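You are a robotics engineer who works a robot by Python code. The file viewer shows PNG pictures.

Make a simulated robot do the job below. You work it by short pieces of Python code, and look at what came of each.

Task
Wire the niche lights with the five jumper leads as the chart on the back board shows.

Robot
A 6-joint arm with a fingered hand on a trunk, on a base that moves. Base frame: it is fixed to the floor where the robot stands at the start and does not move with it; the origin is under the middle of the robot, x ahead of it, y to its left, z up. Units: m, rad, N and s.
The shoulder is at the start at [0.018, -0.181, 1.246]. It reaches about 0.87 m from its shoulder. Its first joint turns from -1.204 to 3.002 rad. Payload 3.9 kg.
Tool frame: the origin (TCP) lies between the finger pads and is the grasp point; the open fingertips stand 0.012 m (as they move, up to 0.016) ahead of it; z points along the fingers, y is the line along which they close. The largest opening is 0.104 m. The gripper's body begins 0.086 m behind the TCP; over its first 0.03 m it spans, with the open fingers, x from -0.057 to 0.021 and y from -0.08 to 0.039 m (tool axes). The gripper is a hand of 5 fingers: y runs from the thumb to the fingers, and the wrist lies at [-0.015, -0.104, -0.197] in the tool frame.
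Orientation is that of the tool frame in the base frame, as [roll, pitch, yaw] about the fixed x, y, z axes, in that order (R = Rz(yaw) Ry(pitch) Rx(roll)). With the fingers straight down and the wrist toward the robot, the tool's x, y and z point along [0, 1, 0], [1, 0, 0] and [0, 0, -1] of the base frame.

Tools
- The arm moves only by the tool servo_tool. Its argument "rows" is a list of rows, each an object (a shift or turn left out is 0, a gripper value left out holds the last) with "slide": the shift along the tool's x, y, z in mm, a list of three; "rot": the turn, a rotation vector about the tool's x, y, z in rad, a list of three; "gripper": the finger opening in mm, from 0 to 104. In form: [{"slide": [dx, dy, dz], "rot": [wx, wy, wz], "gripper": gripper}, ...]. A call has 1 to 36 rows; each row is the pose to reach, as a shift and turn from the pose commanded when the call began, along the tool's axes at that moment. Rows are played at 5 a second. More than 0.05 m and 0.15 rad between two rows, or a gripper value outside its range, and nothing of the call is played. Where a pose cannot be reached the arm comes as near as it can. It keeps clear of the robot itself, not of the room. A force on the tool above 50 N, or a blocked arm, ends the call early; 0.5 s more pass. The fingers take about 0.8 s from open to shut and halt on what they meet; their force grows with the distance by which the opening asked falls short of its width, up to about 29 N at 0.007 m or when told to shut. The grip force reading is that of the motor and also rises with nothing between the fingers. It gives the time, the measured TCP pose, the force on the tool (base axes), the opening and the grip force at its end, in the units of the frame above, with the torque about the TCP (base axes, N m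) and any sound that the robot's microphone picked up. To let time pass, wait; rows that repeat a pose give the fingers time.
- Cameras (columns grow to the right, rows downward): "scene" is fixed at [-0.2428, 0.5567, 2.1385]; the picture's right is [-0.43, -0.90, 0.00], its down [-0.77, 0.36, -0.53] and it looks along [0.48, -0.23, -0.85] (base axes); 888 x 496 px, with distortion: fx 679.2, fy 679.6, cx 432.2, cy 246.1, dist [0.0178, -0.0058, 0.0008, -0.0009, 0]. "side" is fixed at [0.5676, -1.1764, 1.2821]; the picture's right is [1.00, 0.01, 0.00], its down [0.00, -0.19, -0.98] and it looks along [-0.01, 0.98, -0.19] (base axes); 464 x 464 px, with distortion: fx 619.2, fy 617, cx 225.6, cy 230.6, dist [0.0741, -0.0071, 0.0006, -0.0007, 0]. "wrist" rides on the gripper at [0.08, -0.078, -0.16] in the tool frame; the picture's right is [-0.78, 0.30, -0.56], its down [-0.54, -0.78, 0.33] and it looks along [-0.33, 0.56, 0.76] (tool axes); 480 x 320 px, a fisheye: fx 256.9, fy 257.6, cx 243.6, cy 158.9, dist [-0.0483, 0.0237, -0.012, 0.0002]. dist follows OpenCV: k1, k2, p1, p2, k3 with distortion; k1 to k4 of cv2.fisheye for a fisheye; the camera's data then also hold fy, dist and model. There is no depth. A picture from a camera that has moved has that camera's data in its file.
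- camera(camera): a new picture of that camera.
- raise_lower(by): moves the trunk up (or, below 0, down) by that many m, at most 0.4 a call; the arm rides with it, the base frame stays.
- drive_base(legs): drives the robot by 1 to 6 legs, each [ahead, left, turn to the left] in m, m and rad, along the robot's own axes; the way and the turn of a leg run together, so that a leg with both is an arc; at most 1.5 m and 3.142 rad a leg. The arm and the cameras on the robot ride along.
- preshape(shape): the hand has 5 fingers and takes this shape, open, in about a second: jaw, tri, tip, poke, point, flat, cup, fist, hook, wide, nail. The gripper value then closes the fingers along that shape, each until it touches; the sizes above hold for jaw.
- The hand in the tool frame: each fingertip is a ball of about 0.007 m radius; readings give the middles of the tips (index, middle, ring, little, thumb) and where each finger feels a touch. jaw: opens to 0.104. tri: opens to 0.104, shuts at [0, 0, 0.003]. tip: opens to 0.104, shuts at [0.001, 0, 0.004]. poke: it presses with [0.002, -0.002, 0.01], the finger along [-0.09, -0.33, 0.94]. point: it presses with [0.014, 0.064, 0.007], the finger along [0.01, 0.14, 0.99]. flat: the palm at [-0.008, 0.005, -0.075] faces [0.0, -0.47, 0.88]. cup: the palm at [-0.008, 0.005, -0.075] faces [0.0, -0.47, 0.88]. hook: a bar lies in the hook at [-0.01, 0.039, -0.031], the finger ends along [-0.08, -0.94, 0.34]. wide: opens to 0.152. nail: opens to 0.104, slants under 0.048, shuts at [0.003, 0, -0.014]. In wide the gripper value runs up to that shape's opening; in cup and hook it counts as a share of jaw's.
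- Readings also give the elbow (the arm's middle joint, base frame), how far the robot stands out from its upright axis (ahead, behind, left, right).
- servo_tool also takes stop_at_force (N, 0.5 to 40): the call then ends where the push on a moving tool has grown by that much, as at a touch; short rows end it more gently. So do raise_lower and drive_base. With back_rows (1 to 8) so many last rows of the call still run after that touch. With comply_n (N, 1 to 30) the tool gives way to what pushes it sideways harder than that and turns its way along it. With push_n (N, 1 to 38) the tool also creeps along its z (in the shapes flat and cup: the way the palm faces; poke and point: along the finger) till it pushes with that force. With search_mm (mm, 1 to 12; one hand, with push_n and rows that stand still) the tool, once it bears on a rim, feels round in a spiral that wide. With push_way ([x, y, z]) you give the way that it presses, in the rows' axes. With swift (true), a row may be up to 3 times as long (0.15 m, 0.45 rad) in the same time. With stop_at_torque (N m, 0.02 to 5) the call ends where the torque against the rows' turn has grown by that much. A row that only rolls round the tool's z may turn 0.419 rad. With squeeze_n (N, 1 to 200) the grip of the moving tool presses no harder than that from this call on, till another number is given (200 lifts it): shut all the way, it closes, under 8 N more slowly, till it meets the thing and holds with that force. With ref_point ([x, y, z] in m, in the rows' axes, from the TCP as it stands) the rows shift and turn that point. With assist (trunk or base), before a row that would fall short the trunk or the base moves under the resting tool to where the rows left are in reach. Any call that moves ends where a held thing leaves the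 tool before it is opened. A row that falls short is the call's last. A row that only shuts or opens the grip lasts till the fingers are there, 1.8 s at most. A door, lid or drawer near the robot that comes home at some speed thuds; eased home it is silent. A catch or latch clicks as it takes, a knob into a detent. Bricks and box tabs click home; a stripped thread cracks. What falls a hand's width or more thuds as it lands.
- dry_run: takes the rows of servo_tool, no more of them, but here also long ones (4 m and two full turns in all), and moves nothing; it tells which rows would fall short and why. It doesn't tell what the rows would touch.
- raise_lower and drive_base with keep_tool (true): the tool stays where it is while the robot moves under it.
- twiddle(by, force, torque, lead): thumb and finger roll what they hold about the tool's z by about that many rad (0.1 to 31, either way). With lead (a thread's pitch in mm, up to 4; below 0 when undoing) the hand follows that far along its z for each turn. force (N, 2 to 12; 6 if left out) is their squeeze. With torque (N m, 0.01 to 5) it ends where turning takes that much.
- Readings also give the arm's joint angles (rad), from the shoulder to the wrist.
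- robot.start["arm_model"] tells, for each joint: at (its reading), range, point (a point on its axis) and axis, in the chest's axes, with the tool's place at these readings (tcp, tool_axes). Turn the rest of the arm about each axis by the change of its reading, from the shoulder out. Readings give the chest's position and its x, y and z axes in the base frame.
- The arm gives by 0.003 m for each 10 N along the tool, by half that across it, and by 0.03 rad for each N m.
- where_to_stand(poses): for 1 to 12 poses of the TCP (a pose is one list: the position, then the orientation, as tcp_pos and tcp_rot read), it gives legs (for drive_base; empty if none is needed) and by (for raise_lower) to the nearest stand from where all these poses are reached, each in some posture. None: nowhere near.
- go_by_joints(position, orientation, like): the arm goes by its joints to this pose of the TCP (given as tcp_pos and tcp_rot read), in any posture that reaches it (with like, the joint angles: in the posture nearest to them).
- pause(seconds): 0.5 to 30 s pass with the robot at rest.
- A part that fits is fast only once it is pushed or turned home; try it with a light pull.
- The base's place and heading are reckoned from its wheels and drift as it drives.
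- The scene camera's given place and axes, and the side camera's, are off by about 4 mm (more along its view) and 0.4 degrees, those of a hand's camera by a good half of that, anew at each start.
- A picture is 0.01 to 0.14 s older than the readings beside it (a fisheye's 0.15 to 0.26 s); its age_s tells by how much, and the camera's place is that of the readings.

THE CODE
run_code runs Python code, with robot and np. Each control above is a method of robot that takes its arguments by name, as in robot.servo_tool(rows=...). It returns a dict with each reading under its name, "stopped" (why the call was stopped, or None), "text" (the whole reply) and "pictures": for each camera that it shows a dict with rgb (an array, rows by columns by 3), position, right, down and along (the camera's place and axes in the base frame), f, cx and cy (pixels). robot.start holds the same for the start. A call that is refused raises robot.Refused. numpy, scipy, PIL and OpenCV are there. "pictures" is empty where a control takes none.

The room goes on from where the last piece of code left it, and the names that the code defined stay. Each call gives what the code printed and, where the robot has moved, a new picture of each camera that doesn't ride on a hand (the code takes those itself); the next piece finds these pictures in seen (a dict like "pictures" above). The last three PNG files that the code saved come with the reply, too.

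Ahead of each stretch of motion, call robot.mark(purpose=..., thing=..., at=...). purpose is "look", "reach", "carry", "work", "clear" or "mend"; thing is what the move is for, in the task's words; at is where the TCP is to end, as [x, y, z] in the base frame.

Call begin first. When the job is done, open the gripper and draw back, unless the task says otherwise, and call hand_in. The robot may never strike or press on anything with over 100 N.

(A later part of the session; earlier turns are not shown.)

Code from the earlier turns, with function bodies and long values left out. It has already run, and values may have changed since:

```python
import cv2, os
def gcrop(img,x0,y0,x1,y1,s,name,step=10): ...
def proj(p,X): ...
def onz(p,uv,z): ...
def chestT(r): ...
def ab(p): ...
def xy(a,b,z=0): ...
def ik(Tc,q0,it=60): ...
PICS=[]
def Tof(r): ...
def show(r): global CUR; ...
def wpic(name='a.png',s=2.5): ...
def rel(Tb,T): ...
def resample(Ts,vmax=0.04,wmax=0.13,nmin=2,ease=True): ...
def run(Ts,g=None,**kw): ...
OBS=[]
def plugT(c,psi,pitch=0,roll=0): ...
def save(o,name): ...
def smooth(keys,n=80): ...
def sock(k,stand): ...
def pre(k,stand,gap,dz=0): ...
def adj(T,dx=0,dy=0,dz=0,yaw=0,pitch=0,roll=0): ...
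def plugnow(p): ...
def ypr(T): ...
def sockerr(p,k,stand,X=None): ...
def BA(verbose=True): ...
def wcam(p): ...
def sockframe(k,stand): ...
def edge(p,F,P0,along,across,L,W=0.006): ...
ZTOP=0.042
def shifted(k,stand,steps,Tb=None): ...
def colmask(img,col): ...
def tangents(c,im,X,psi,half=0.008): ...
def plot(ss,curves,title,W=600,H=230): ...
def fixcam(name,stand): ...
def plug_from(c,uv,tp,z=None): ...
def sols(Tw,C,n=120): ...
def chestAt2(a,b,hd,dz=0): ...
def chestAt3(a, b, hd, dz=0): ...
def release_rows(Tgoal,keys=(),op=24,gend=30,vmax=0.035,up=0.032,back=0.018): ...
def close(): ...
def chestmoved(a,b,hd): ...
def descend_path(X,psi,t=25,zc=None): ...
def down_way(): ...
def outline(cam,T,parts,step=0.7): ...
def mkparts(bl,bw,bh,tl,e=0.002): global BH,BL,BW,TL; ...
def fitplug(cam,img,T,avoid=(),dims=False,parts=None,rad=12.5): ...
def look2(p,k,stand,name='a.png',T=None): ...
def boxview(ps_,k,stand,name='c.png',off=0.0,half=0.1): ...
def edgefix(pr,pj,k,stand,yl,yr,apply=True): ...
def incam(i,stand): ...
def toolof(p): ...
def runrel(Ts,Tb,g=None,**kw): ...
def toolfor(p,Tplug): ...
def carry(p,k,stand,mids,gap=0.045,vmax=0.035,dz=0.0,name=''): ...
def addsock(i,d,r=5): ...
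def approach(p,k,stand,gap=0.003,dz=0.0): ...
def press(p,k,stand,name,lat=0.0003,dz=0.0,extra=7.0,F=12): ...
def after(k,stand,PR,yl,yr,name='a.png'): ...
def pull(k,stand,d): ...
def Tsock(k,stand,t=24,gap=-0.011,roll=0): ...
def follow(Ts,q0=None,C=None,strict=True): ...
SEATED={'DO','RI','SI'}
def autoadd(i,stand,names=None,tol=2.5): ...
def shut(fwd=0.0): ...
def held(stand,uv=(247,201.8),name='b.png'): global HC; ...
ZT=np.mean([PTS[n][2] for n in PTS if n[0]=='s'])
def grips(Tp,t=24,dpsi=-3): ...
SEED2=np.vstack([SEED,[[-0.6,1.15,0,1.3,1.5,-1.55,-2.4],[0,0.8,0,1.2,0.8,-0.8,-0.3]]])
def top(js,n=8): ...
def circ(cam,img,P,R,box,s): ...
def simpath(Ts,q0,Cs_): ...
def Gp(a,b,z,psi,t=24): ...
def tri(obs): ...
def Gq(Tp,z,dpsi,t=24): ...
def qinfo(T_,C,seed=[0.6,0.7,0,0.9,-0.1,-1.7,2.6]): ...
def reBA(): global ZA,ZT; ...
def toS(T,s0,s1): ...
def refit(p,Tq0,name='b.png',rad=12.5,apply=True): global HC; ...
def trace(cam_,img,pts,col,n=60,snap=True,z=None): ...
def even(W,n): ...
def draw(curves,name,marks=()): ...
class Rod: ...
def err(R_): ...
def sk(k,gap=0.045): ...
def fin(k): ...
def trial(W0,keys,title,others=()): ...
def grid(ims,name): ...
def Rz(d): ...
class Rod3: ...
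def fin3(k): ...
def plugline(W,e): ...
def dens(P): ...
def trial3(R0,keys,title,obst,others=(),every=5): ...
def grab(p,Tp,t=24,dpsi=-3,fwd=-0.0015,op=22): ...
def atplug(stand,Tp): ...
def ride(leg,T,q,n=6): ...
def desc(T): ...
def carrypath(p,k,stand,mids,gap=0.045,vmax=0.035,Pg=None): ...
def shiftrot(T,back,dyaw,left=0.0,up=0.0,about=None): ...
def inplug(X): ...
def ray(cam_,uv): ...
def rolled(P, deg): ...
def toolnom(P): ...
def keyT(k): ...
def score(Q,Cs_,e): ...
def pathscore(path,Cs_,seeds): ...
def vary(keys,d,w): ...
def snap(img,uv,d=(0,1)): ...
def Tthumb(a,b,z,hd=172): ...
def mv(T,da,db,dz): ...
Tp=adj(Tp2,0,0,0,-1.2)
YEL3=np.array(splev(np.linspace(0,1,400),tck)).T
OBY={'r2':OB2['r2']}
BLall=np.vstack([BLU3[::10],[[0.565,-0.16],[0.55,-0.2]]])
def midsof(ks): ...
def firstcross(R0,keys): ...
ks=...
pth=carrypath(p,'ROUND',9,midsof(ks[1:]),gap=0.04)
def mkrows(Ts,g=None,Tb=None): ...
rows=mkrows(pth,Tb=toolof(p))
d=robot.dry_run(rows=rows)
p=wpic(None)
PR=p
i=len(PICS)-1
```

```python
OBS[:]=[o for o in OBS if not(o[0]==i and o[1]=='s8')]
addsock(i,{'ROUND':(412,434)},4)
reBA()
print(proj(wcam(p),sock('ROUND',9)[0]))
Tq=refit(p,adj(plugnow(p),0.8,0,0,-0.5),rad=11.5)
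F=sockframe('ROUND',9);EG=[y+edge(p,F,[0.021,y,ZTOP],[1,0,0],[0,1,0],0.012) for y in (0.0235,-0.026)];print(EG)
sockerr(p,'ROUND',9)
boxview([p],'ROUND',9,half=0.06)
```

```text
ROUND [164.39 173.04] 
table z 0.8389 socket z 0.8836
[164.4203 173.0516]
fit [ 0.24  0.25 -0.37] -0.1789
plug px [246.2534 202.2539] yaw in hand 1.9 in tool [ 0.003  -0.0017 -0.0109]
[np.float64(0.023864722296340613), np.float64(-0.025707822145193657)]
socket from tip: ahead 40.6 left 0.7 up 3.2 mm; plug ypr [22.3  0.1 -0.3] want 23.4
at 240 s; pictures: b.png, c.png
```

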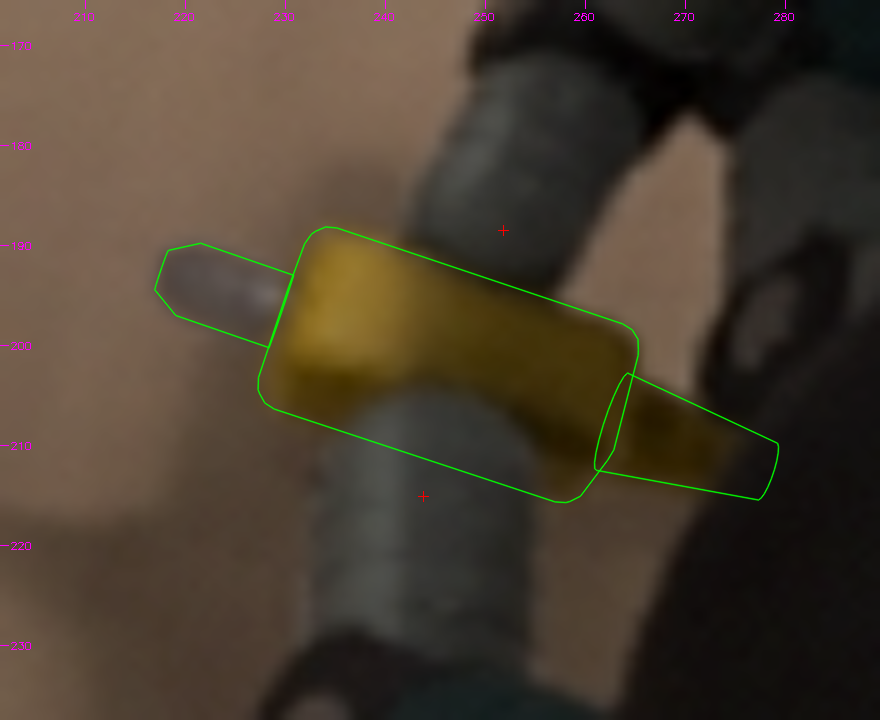

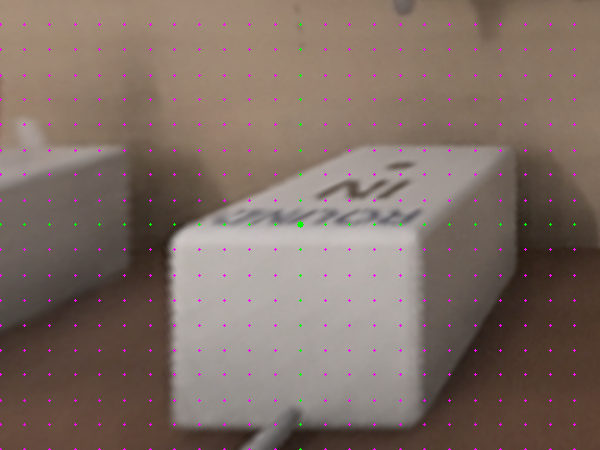

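```python
r=approach(p,'ROUND',9,gap=0.004)
p=after('ROUND',9,PR,*EG)
```

```text
follow: n 5 err 0.0 margin 0.42 cond 0.072 self 0.079 room 0.105 maxstep 0.06 q_end [ 0.38  0.55  0.    0.93 -0.24 -1.49  2.39]
t 241.9 stop None | abz [ 0.7869 -0.1624  0.8735] F abz [0.4 0.1 0.7] open 0.006 gf 6.3 
   q [0.363, 0.546, 0.0, 0.967, -0.239, -1.52, 2.388] base [0.0539, 0.0127, 1.268]
    ['touch: [[0.0014, 0.0047, -0.0114], -, -, -, [0.0014, -0.008, -0.0125]]', "joints allow a turn about the tool's z of: [0.873, -2.094]"]
pic 85
edges [[23.86, -25.71], [22.27, -27.58]] camera really: left 1.27 up -0.72 mm
socket from tip: ahead 5.0 left -2.5 up -0.0 mm; plug ypr [23.5 -0.2  0. ] want 23.4
at 242 s; pictures: scene, side, a.png
```

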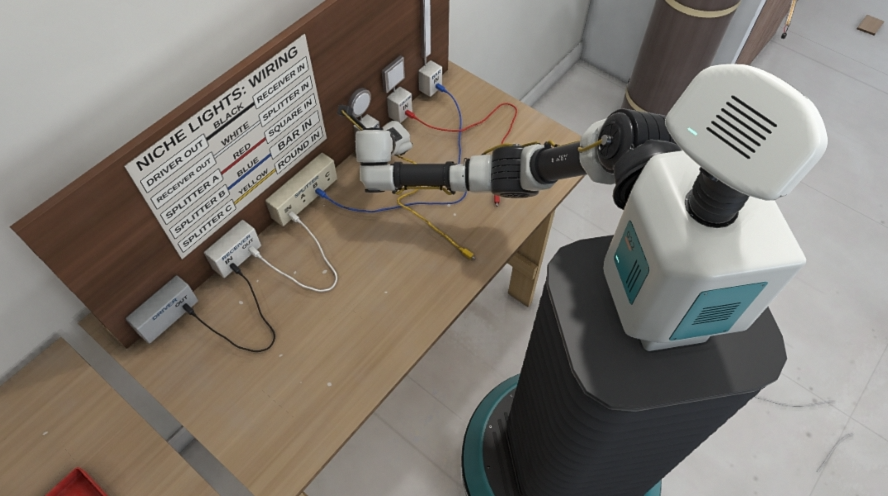

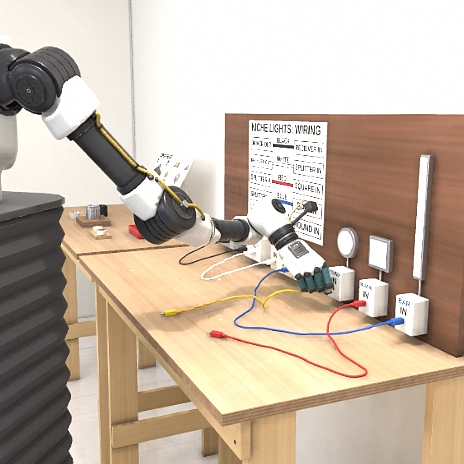

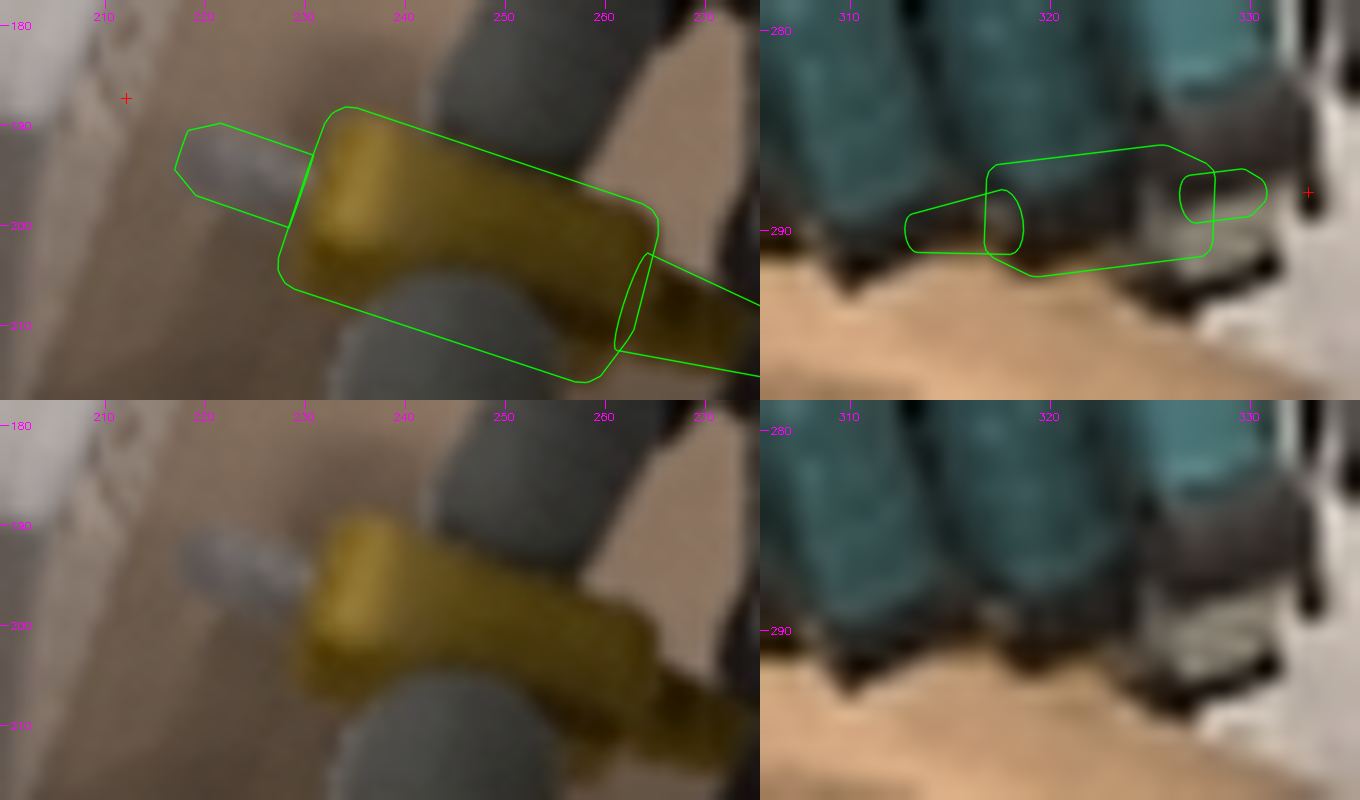

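```python
Tq=refit(p,adj(plugnow(p),-0.4,0.4,0,0),rad=11.5)
sockerr(p,'ROUND',9)
boxview([PR,p],'ROUND',9,half=0.06)
save(cv2.resize(p['rgb'][60:260,100:340],None,fx=4,fy=4,interpolation=cv2.INTER_CUBIC),'a.png')
```

```text
fit [-0.18 -0.11 -0.12] -0.1678
plug px [246.9176 202.8592] yaw in hand 1.9 in tool [ 0.0025 -0.0019 -0.0111]
socket from tip: ahead 5.6 left -2.6 up -0.0 mm; plug ypr [23.2 -0.2  0. ] want 23.4
at 242 s; pictures: b.png, c.png, a.png
```

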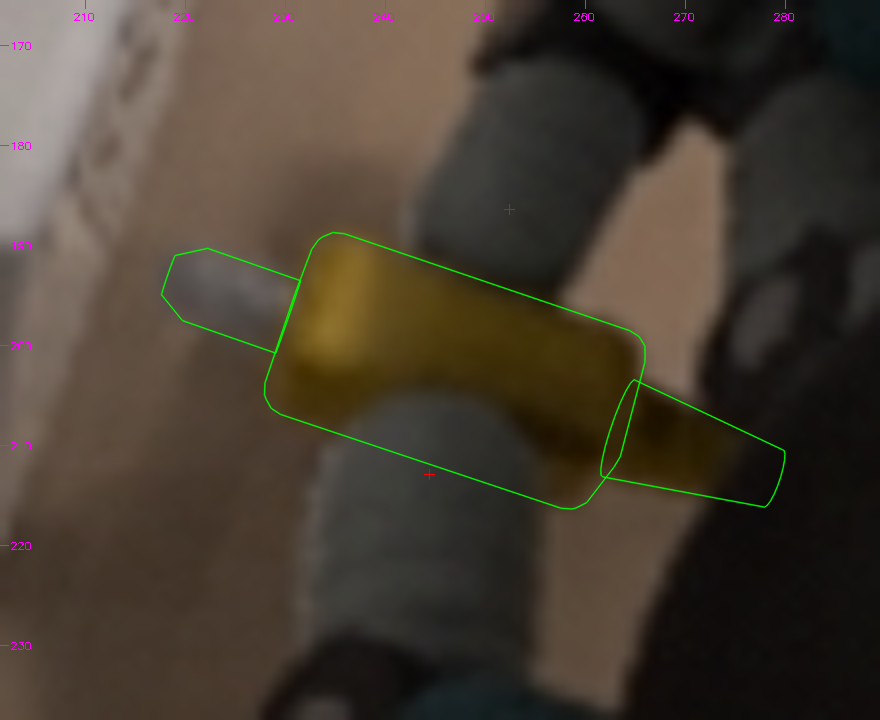

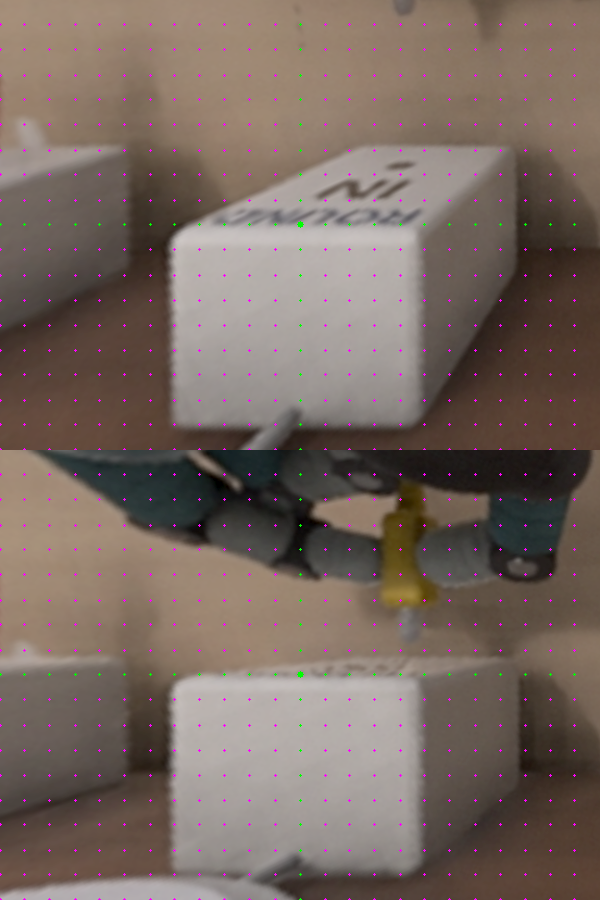

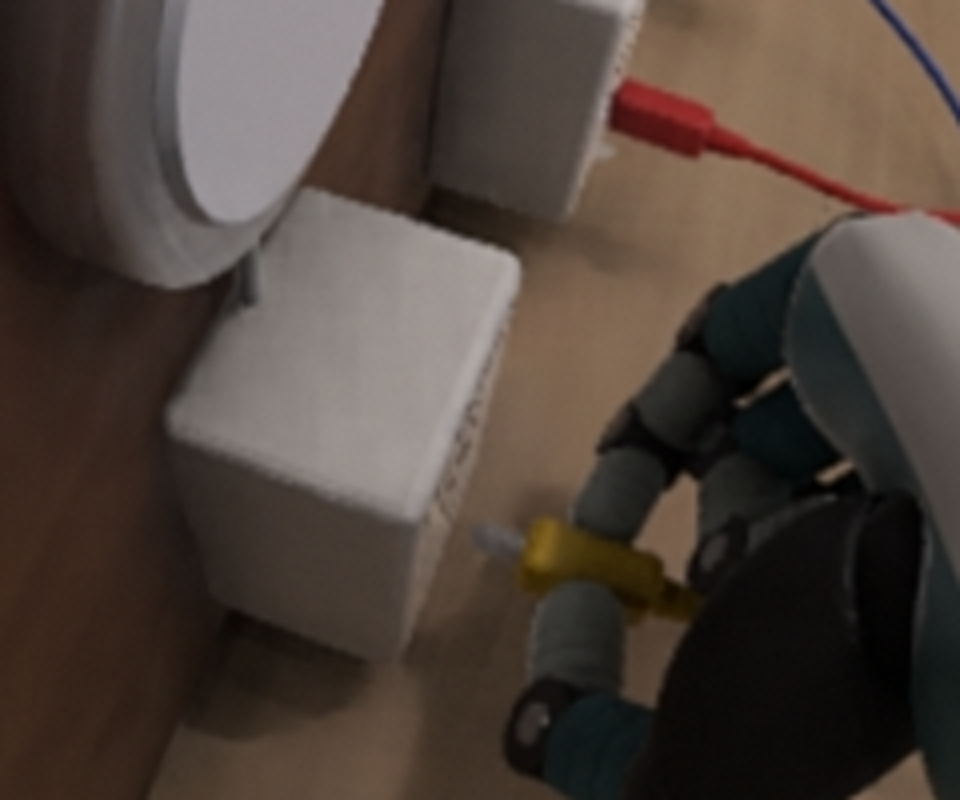

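```python
r=press(p,'ROUND',9,"first plug of the yellow lead",lat=0.0004,dz=-0.0003,extra=8.5,F=19)
p=after('ROUND',9,PR,*EG)
```

```text
t 244.3 stop None | abz [ 0.8054 -0.1643  0.8737] F abz [-12.9   1.9   0.7] open 0.0063 gf 19.7 
   q [0.459, 0.545, 0.0, 0.805, -0.265, -1.431, 2.374] base [0.0538, 0.0127, 1.268]
    ['touch: [[0.0026, 0.0041, -0.0103], -, -, -, [0.001, -0.0082, -0.0118]]', "joints allow a turn about the tool's z of: [0.524, -2.094]", 'heard: snap']
pic 86
edges [[23.86, -25.71], [23.31, -26.65]] camera really: left 0.23 up -0.85 mm
socket from tip: ahead -13.4 left 0.8 up -0.3 mm; plug ypr [23.2 -0.   0.2] want 23.4
at 244 s; pictures: scene, side, a.png
```

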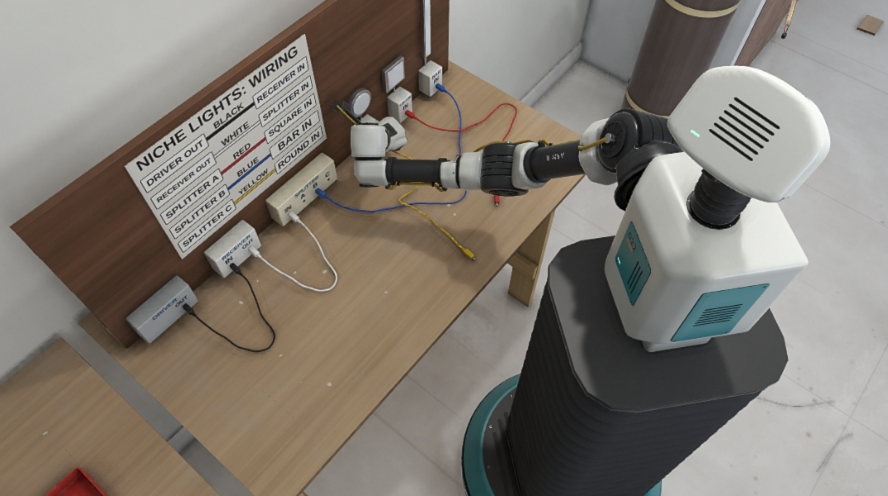

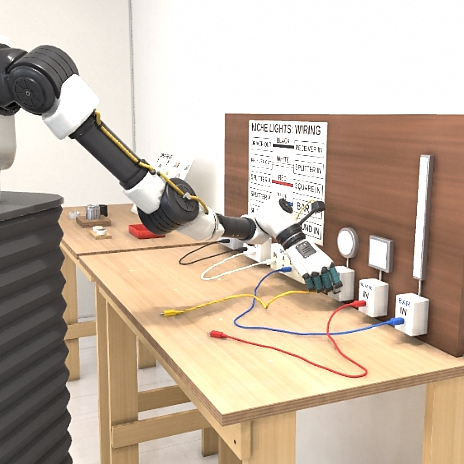

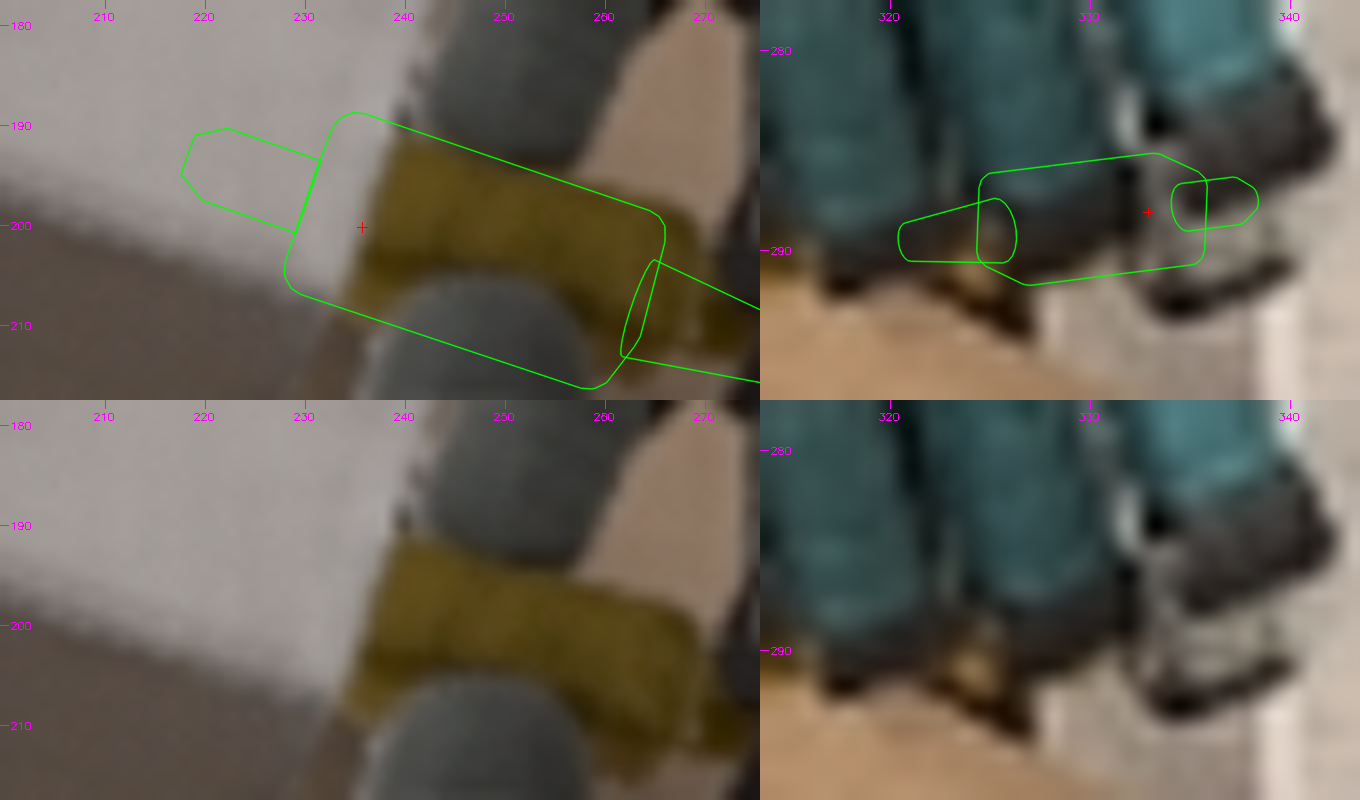

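```python
r=pull('ROUND',9,9.3)
p=after('ROUND',9,PR,*EG)
```

```text
t 245.3 stop None | abz [ 0.8024 -0.1645  0.873 ] F abz [ 0.4  1.1 -1.4] open 0.006 gf 9.0 
   q [0.424, 0.548, 0.0, 0.867, -0.255, -1.461, 2.379] base [0.0541, 0.0128, 1.268]
    ['touch: [[0.005, 0.0039, -0.0122], -, -, -, [0.0031, -0.0082, -0.013]]', "joints allow a turn about the tool's z of: [0.698, -2.094]"]
   end err mm [ 6.3 -0.5 -0.7] deg [-0.1  0.   0.1]
pic 87
edges [[23.86, -25.71], [24.05, -25.41]] camera really: left -0.09 up 0.25 mm
socket from tip: ahead -10.9 left 0.5 up -0.8 mm; plug ypr [23.2 -0.   0.2] want 23.4
at 245 s; pictures: scene, side, a.png
```

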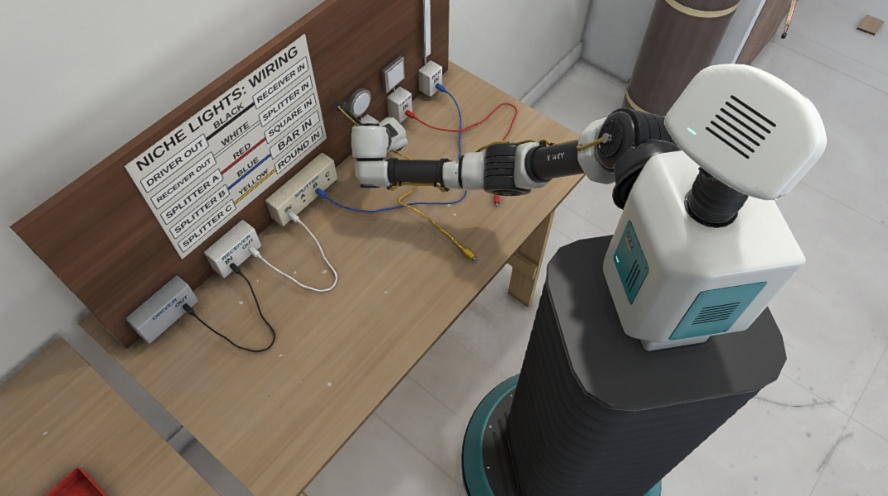

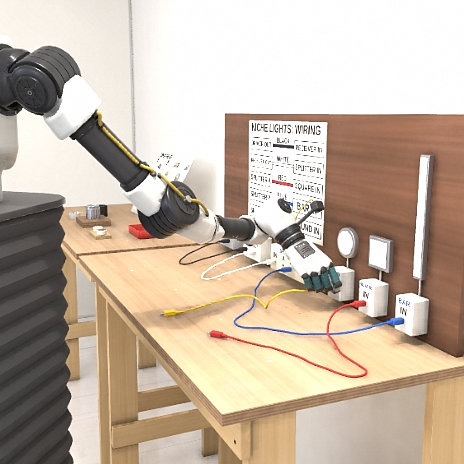

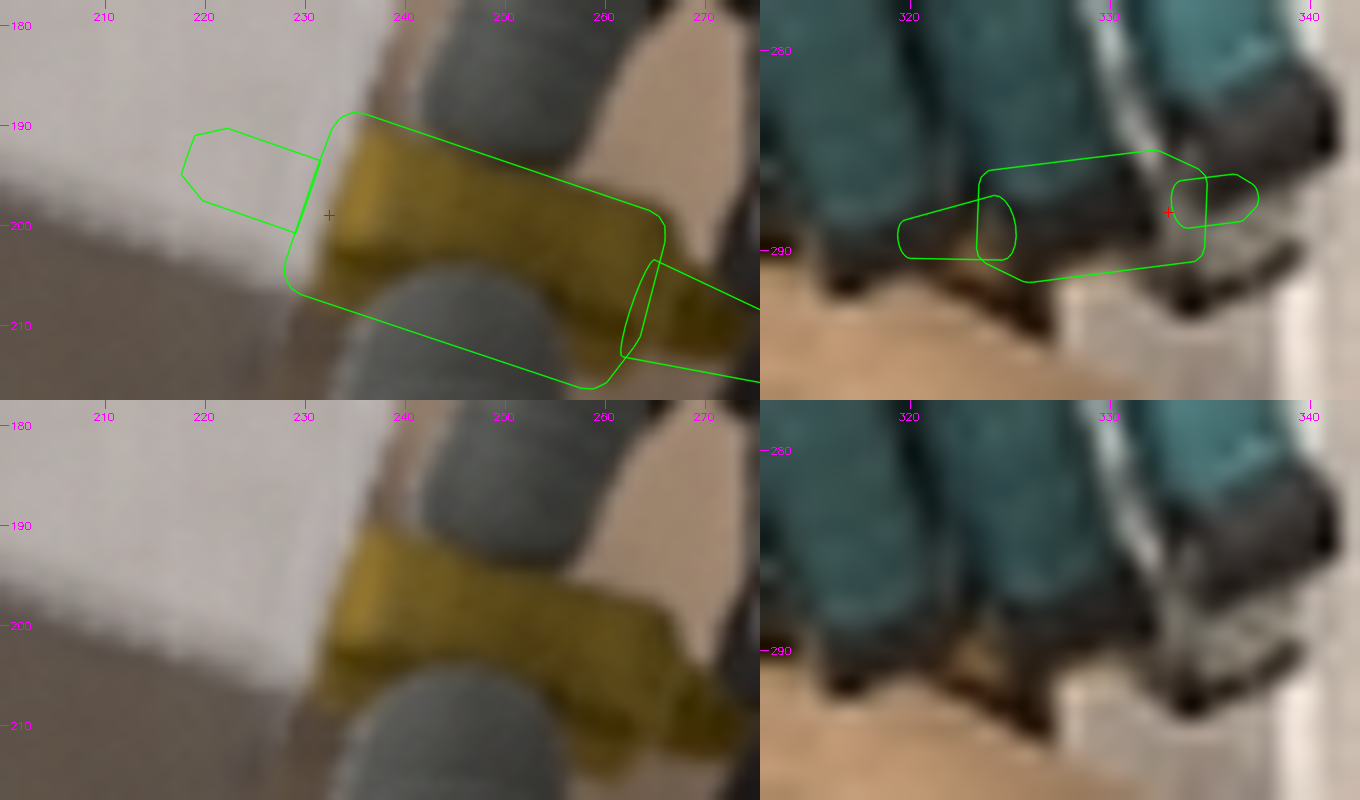

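```python
r=run(shifted('ROUND',9,[(-1.1,0,0),(-2.0,0,0)]))
p=after('ROUND',9,PR,*EG)
```

```text
t 246.5 stop None | abz [ 0.8009 -0.1635  0.8733] F abz [ 3.8  2.2 -0.5] open 0.0055 gf 20.0 
   q [0.415, 0.548, 0.0, 0.885, -0.25, -1.47, 2.379] base [0.0539, 0.0127, 1.268]
    ['touch: [[0.001, 0.0044, -0.0107], -, -, -, [0.0028, -0.0077, -0.0102]]', "joints allow a turn about the tool's z of: [0.698, -2.094]"]
   end err mm [0.5 1.  0.3] deg [ 0.16  0.23 -0.1 ]
pic 88
edges [[23.86, -25.71], [23.66, -26.25]] camera really: left -0.07 up -0.71 mm
socket from tip: ahead -9.0 left -0.5 up -0.7 mm; plug ypr [23.3  0.1  0.3] want 23.4
at 246 s; pictures: scene, side, a.png
```

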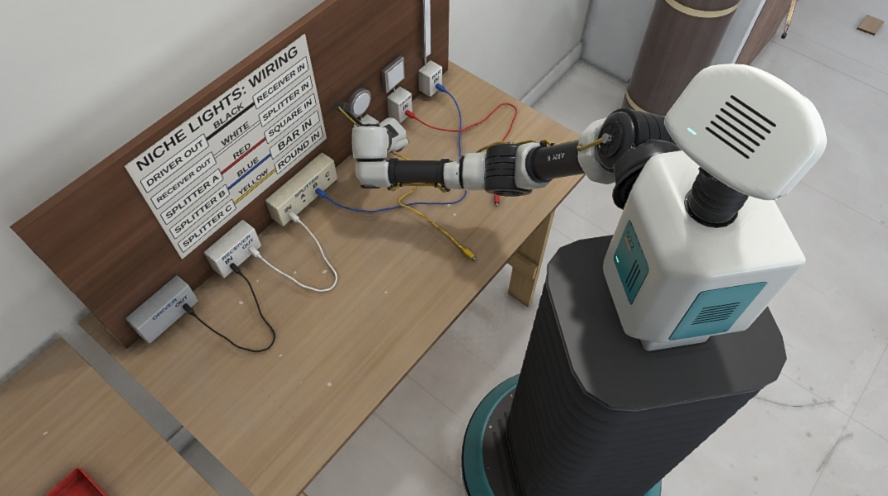

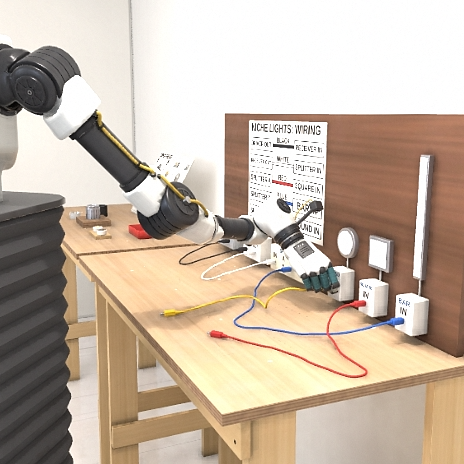

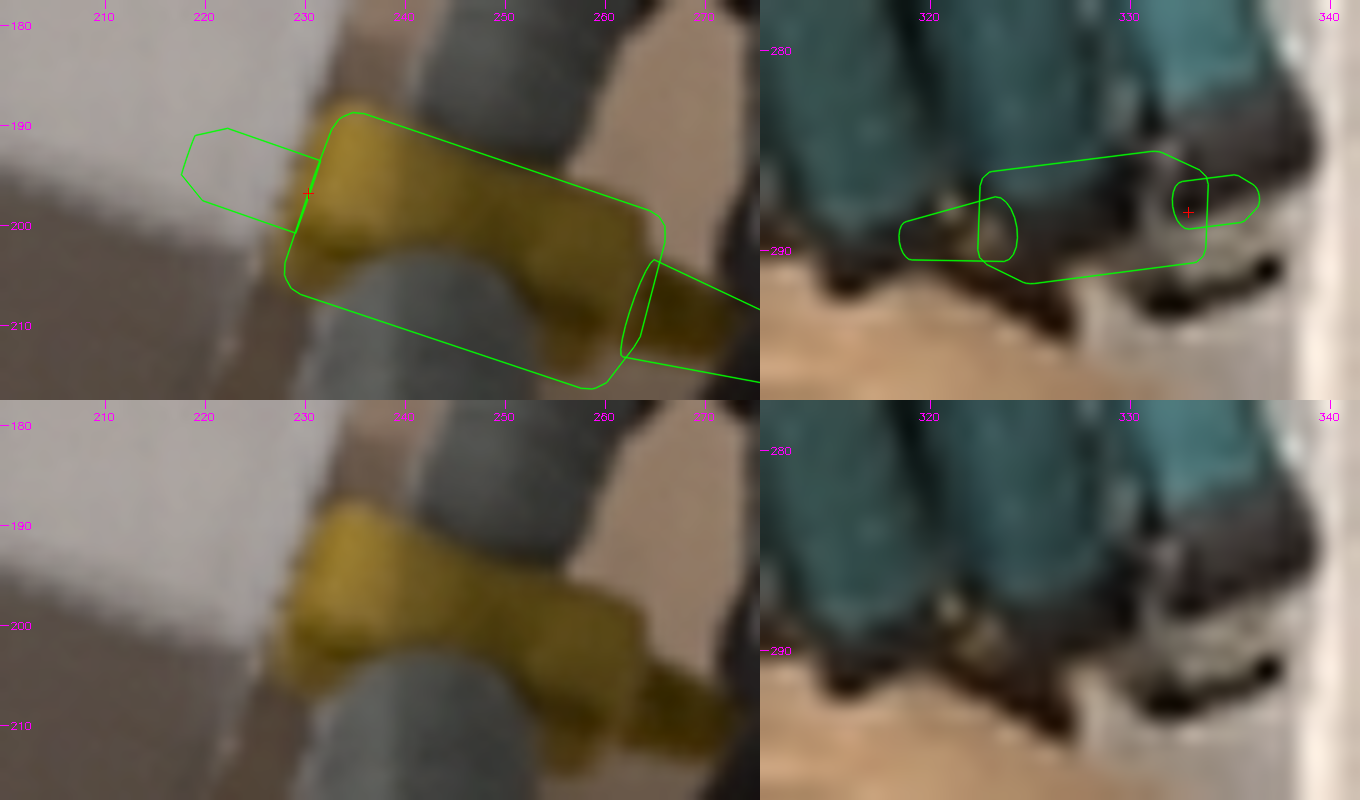

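```python
SEATED.add('ROUND')
SC88=robot.camera(camera='scene')['pictures']['scene']['rgb'];SD88=robot.camera(camera='side')['pictures']['side']['rgb']
gcrop(SC88,380,170,500,280,8,'a.png')
gcrop(SD88,150,270,330,345,6,'b.png')
save(cv2.resize(p['rgb'],None,fx=2.5,fy=2.5,interpolation=cv2.INTER_CUBIC),'c.png')
```

```text
at 246 s; pictures: a.png, b.png, c.png
```

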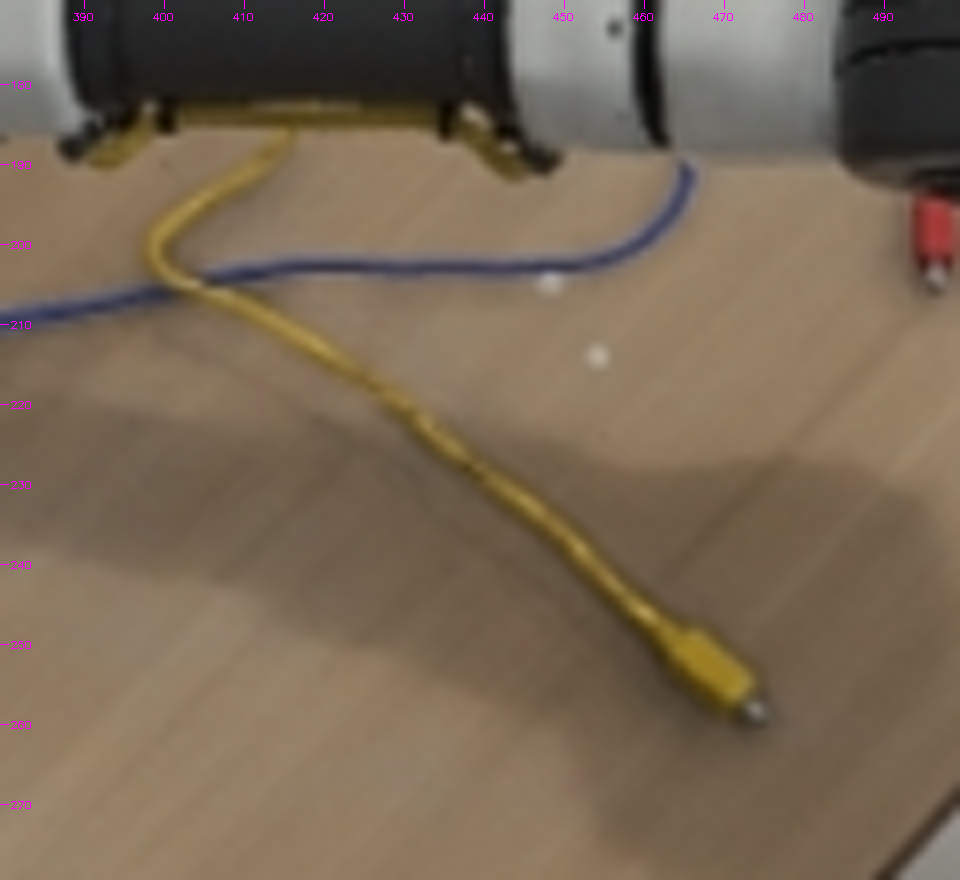

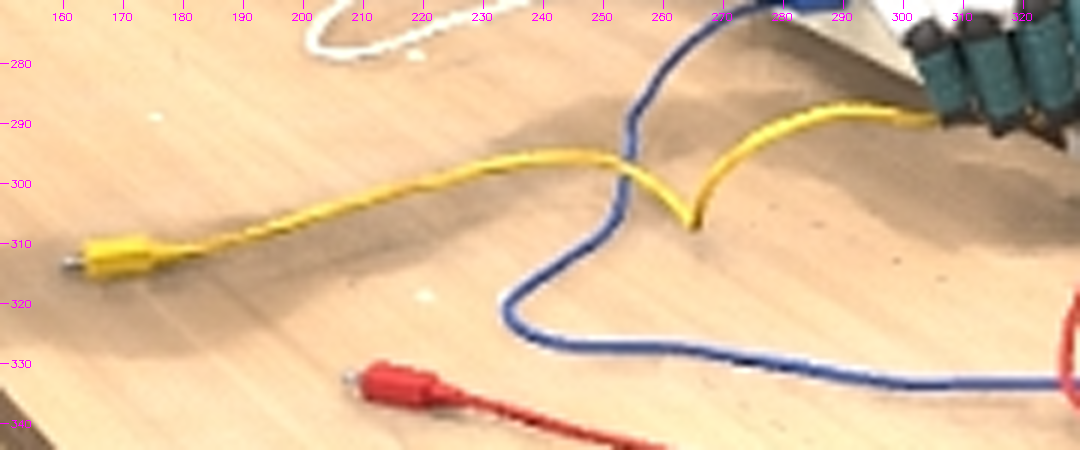

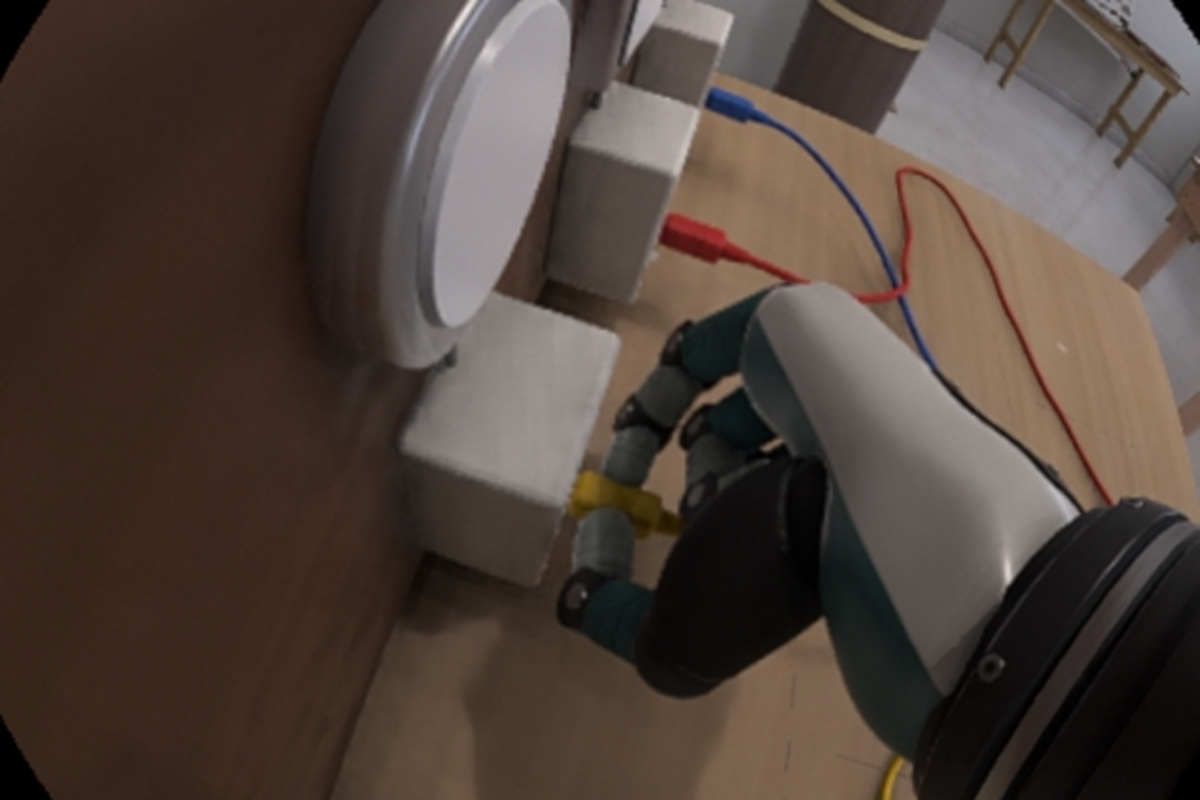

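```python
cs=fixcam('scene',9);cd=fixcam('side',9)
za=Tp[2,3]
c1,ps1=plug_from(cs,(468.3,253),(474.3,258.5),za);print(ab(c1),ps1-25+360,ab(onz(cd,(169,312.3),za)))
B_=onz(cs,(455,242),za);d_=onz(cs,(474.3,258.5),za)-B_;print(np.degrees(np.arctan2(d_[1],d_[0]))-25+360)
Ty2=fitplug(cs,SC88,plugT(c1,25+178));print(ab(Ty2[:3,3]),ypr(Ty2)[0]-25+360,proj(cd,Ty2[:3,3]))
ims=[];RS_={}
for mu_ in (0.6,0.7,0.8,0.95):
    R0=Rod3(YEL3,28,K=0.001,mu=mu_,mp=0.22)
    im,R_=trial3(R0,ks+fin3('ROUND'),str(mu_),OBY,others=[BLall]);RS_[mu_]=R_
o1=cv2.resize(SC88[100:290,350:510],None,fx=4,fy=4,interpolation=cv2.INTER_CUBIC);o2=cv2.resize(SD88[260:345,150:350],None,fx=5,fy=5,interpolation=cv2.INTER_CUBIC)
for (mu_,R_),col in zip(RS_.items(),[(255,0,0),(0,255,0),(0,0,255),(255,0,255)]):
    W=np.array([xy(q_[0],q_[1],ZT+q_[2]) for q_ in R_.P])
    cv2.polylines(o1,[np.int32((np.array([proj(cs,w) for w in W])-[350,100]+0.5)*4)],False,col,1,cv2.LINE_AA)
    cv2.polylines(o2,[np.int32((np.array([proj(cd,w) for w in W])-[150,260]+0.5)*5)],False,col,1,cv2.LINE_AA)
save(o1,'a.png');save(o2,'b.png')
```

```text
[ 0.4498 -0.0637  0.8439] 169.99412562180453 [ 0.45   -0.0572  0.8439]
172.05260848165412
fit [-0.61  0.63 -4.6 ] -0.2745
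[ 0.4504 -0.0644  0.8439] 168.8 [170.3044 313.2192]
0.6 gaps mm {'r2': 111} free end [ 0.454 -0.046  0.004] 175
0.7 gaps mm {'r2': 118} free end [ 0.454 -0.047  0.003] 177
0.8 gaps mm {'r2': 123} free end [ 0.454 -0.047  0.003] 179
0.95 gaps mm {'r2': 128} free end [ 0.454 -0.048  0.003] -179
at 246 s; pictures: a.png, b.png
```

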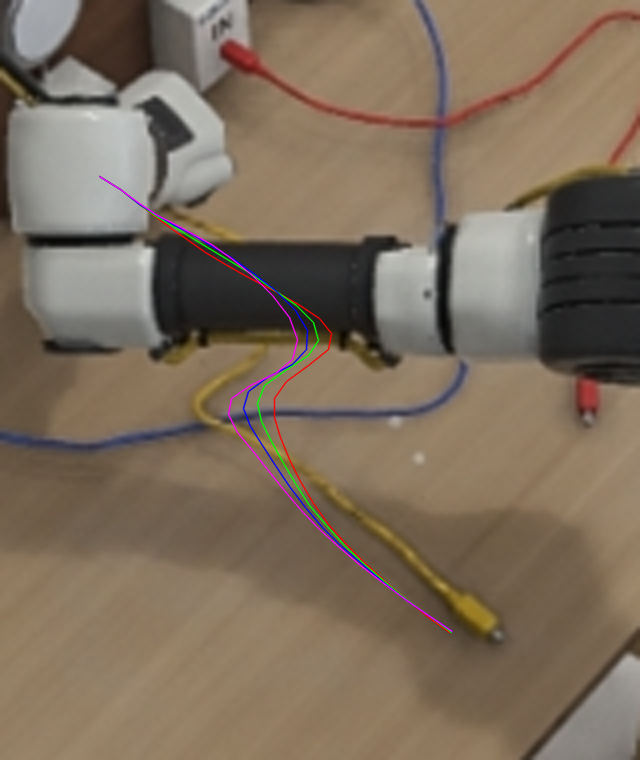

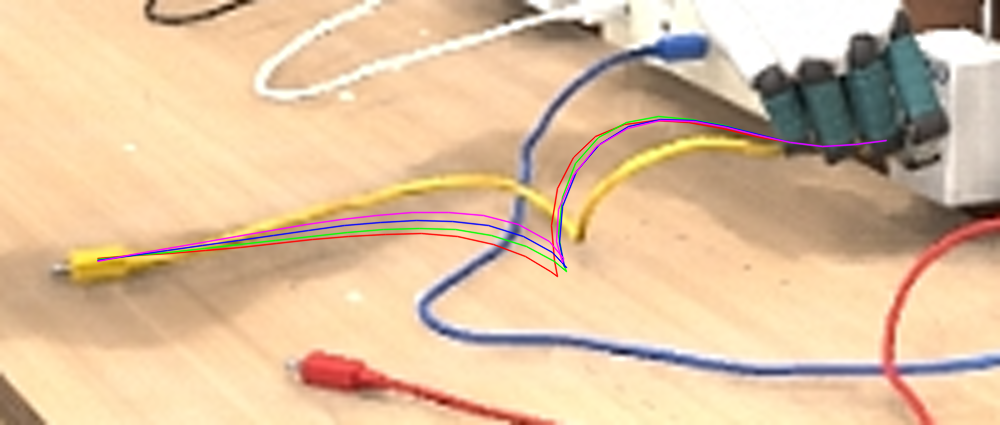

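```python
Ry=RS_[0.95].copy();Ry.fix();print(Ry.P[0],Ry.head(0),Ry.P[-1])
Ry2=Ry.copy();Ry2.mu=0.5
kc={
'a':[(0.452,-0.06,.028,172),(0.47,-0.04,.06,148),(0.53,-0.01,.08,100),(0.62,0.005,.085,52),(0.70,0.008,.075,14)],
'b':[(0.452,-0.06,.028,172),(0.465,-0.025,.06,145),(0.52,0.025,.08,95),(0.61,0.04,.085,48),(0.70,0.02,.075,12)]}
ims=[]
for k_,kk in kc.items():
    for R0 in (Ry,Ry2):
        im,R_=trial3(R0,kk+fin3('C'),k_,OBY,others=[BLall]);ims.append(im);print('   max height',R_.P[:,2].max().round(3))
grid(ims,'a.png')
```

```text
[ 0.4536 -0.0479  0.003 ] -179.39890571118127 [ 0.8003 -0.1537  0.045 ]
a gaps mm {'r2': 122} free end [ 0.8   -0.154  0.045] -2
   max height 0.045
a gaps mm {'r2': 90} free end [ 0.8   -0.154  0.045] -2
   max height 0.045
b gaps mm {'r2': 120} free end [ 0.8   -0.154  0.045] -2
   max height 0.045
b gaps mm {'r2': 89} free end [ 0.8   -0.154  0.045] -2
   max height 0.045
at 246 s; pictures: a.png
```

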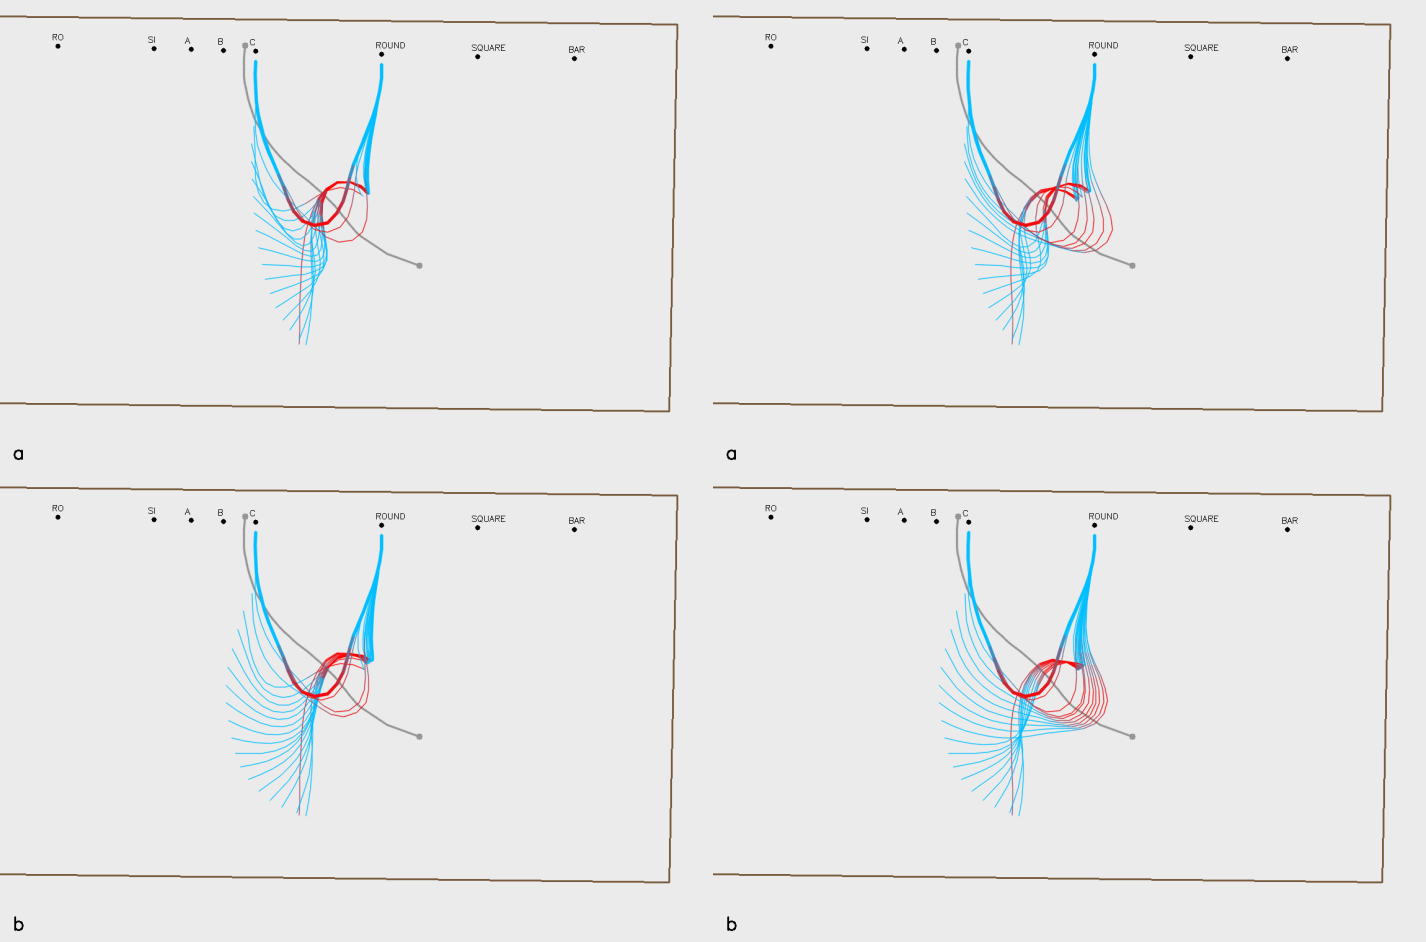

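```python
Ty2=plugT(xy(0.4503,-0.062,za),25+170)
H=Gq(Ty2,0.04,-3)
keys=[Gp(0.68,-0.11,ZT+0.10,25+25),Gp(0.59,-0.05,ZT+0.10,25+68),Gp(0.50,-0.04,ZT+0.085,25+125)]
path,rows=release_rows(H,keys,op=24,gend=23,up=0.034,back=0.02,vmax=0.04)
Q_=follow(path,strict=False);print(len(rows))
G0=toolnom(Ty2)
qg,e=ik(np.linalg.inv(chestT(CUR))@G0,Q_[-1]);print(qg.round(2),e)
for k_,kk in kc.items():
    for rl in (-22,):
        ms=midsof(kk[1:]);ms[-1]=rolled(ms[-1],rl*0.8);ms[-2]=rolled(ms[-2],rl*0.3)
        k1=G0.copy();k1[2,3]+=0.022
        pp=resample(smooth([G0,k1]+[toolnom(m) for m in ms]+[toolnom(rolled(pre('C',9,0.04),rl))]),vmax=0.035)+[toolnom(rolled(pre('C',9,g_),rl)) for g_ in (0.02,0,-0.016)]
        print(k_,rl,end=' ');follow(pp,q0=qg,strict=False)
```

```text
follow: n 29 err 0.0657 margin 0.0 cond 0.0 self 0.086 room 0.092 maxstep 0.82 q_end [-1.15  1.67  0.    1.96  0.68  0.29  0.68]
29
[-1.15  1.88  0.    1.96  1.21  0.44  0.27] 0.1421982024672838
a -22 follow: n 29 err 0.0948 margin 0.0 cond 0.0 self 0.042 room 0.081 maxstep 0.55 q_end [ 0.66  0.4   0.    0.73 -0.11 -1.36  2.46]
b -22 follow: n 29 err 0.0948 margin 0.0 cond 0.008 self 0.015 room 0.081 maxstep 0.27 q_end [ 0.66  0.4   0.    0.73 -0.11 -1.36  2.46]
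at 246 s; pictures: none, as the robot has not moved
```

```python
print(SEED2)
C9=chestT(CUR)
for z in (0.006,0.04,0.08):
    print(z);qinfo(Gq(Ty2,z,-3),C9,np.array([-0.316,0.721,0,1.894,1.37,-1.152,-0.56]))
```

```text
[[ 0.4   0.7   0.    1.3  -0.1  -1.4   2.  ]
 [ 0.2   1.2   0.    1.8   1.5  -1.4   0.  ]
 [ 0.    1.    0.    2.   -0.8  -1.4   2.7 ]
 [-0.6   1.8   0.    1.6   1.3  -1.4  -1.5 ]
 [-0.6   1.8   0.    1.8   0.8  -1.4   2.  ]
 [-0.6   1.15  0.    1.3   1.5  -1.55 -2.4 ]
 [ 0.    0.8   0.    1.2   0.8  -0.8  -0.3 ]]
0.006
0.04
0.08
at 246 s; pictures: none, as the robot has not moved
```

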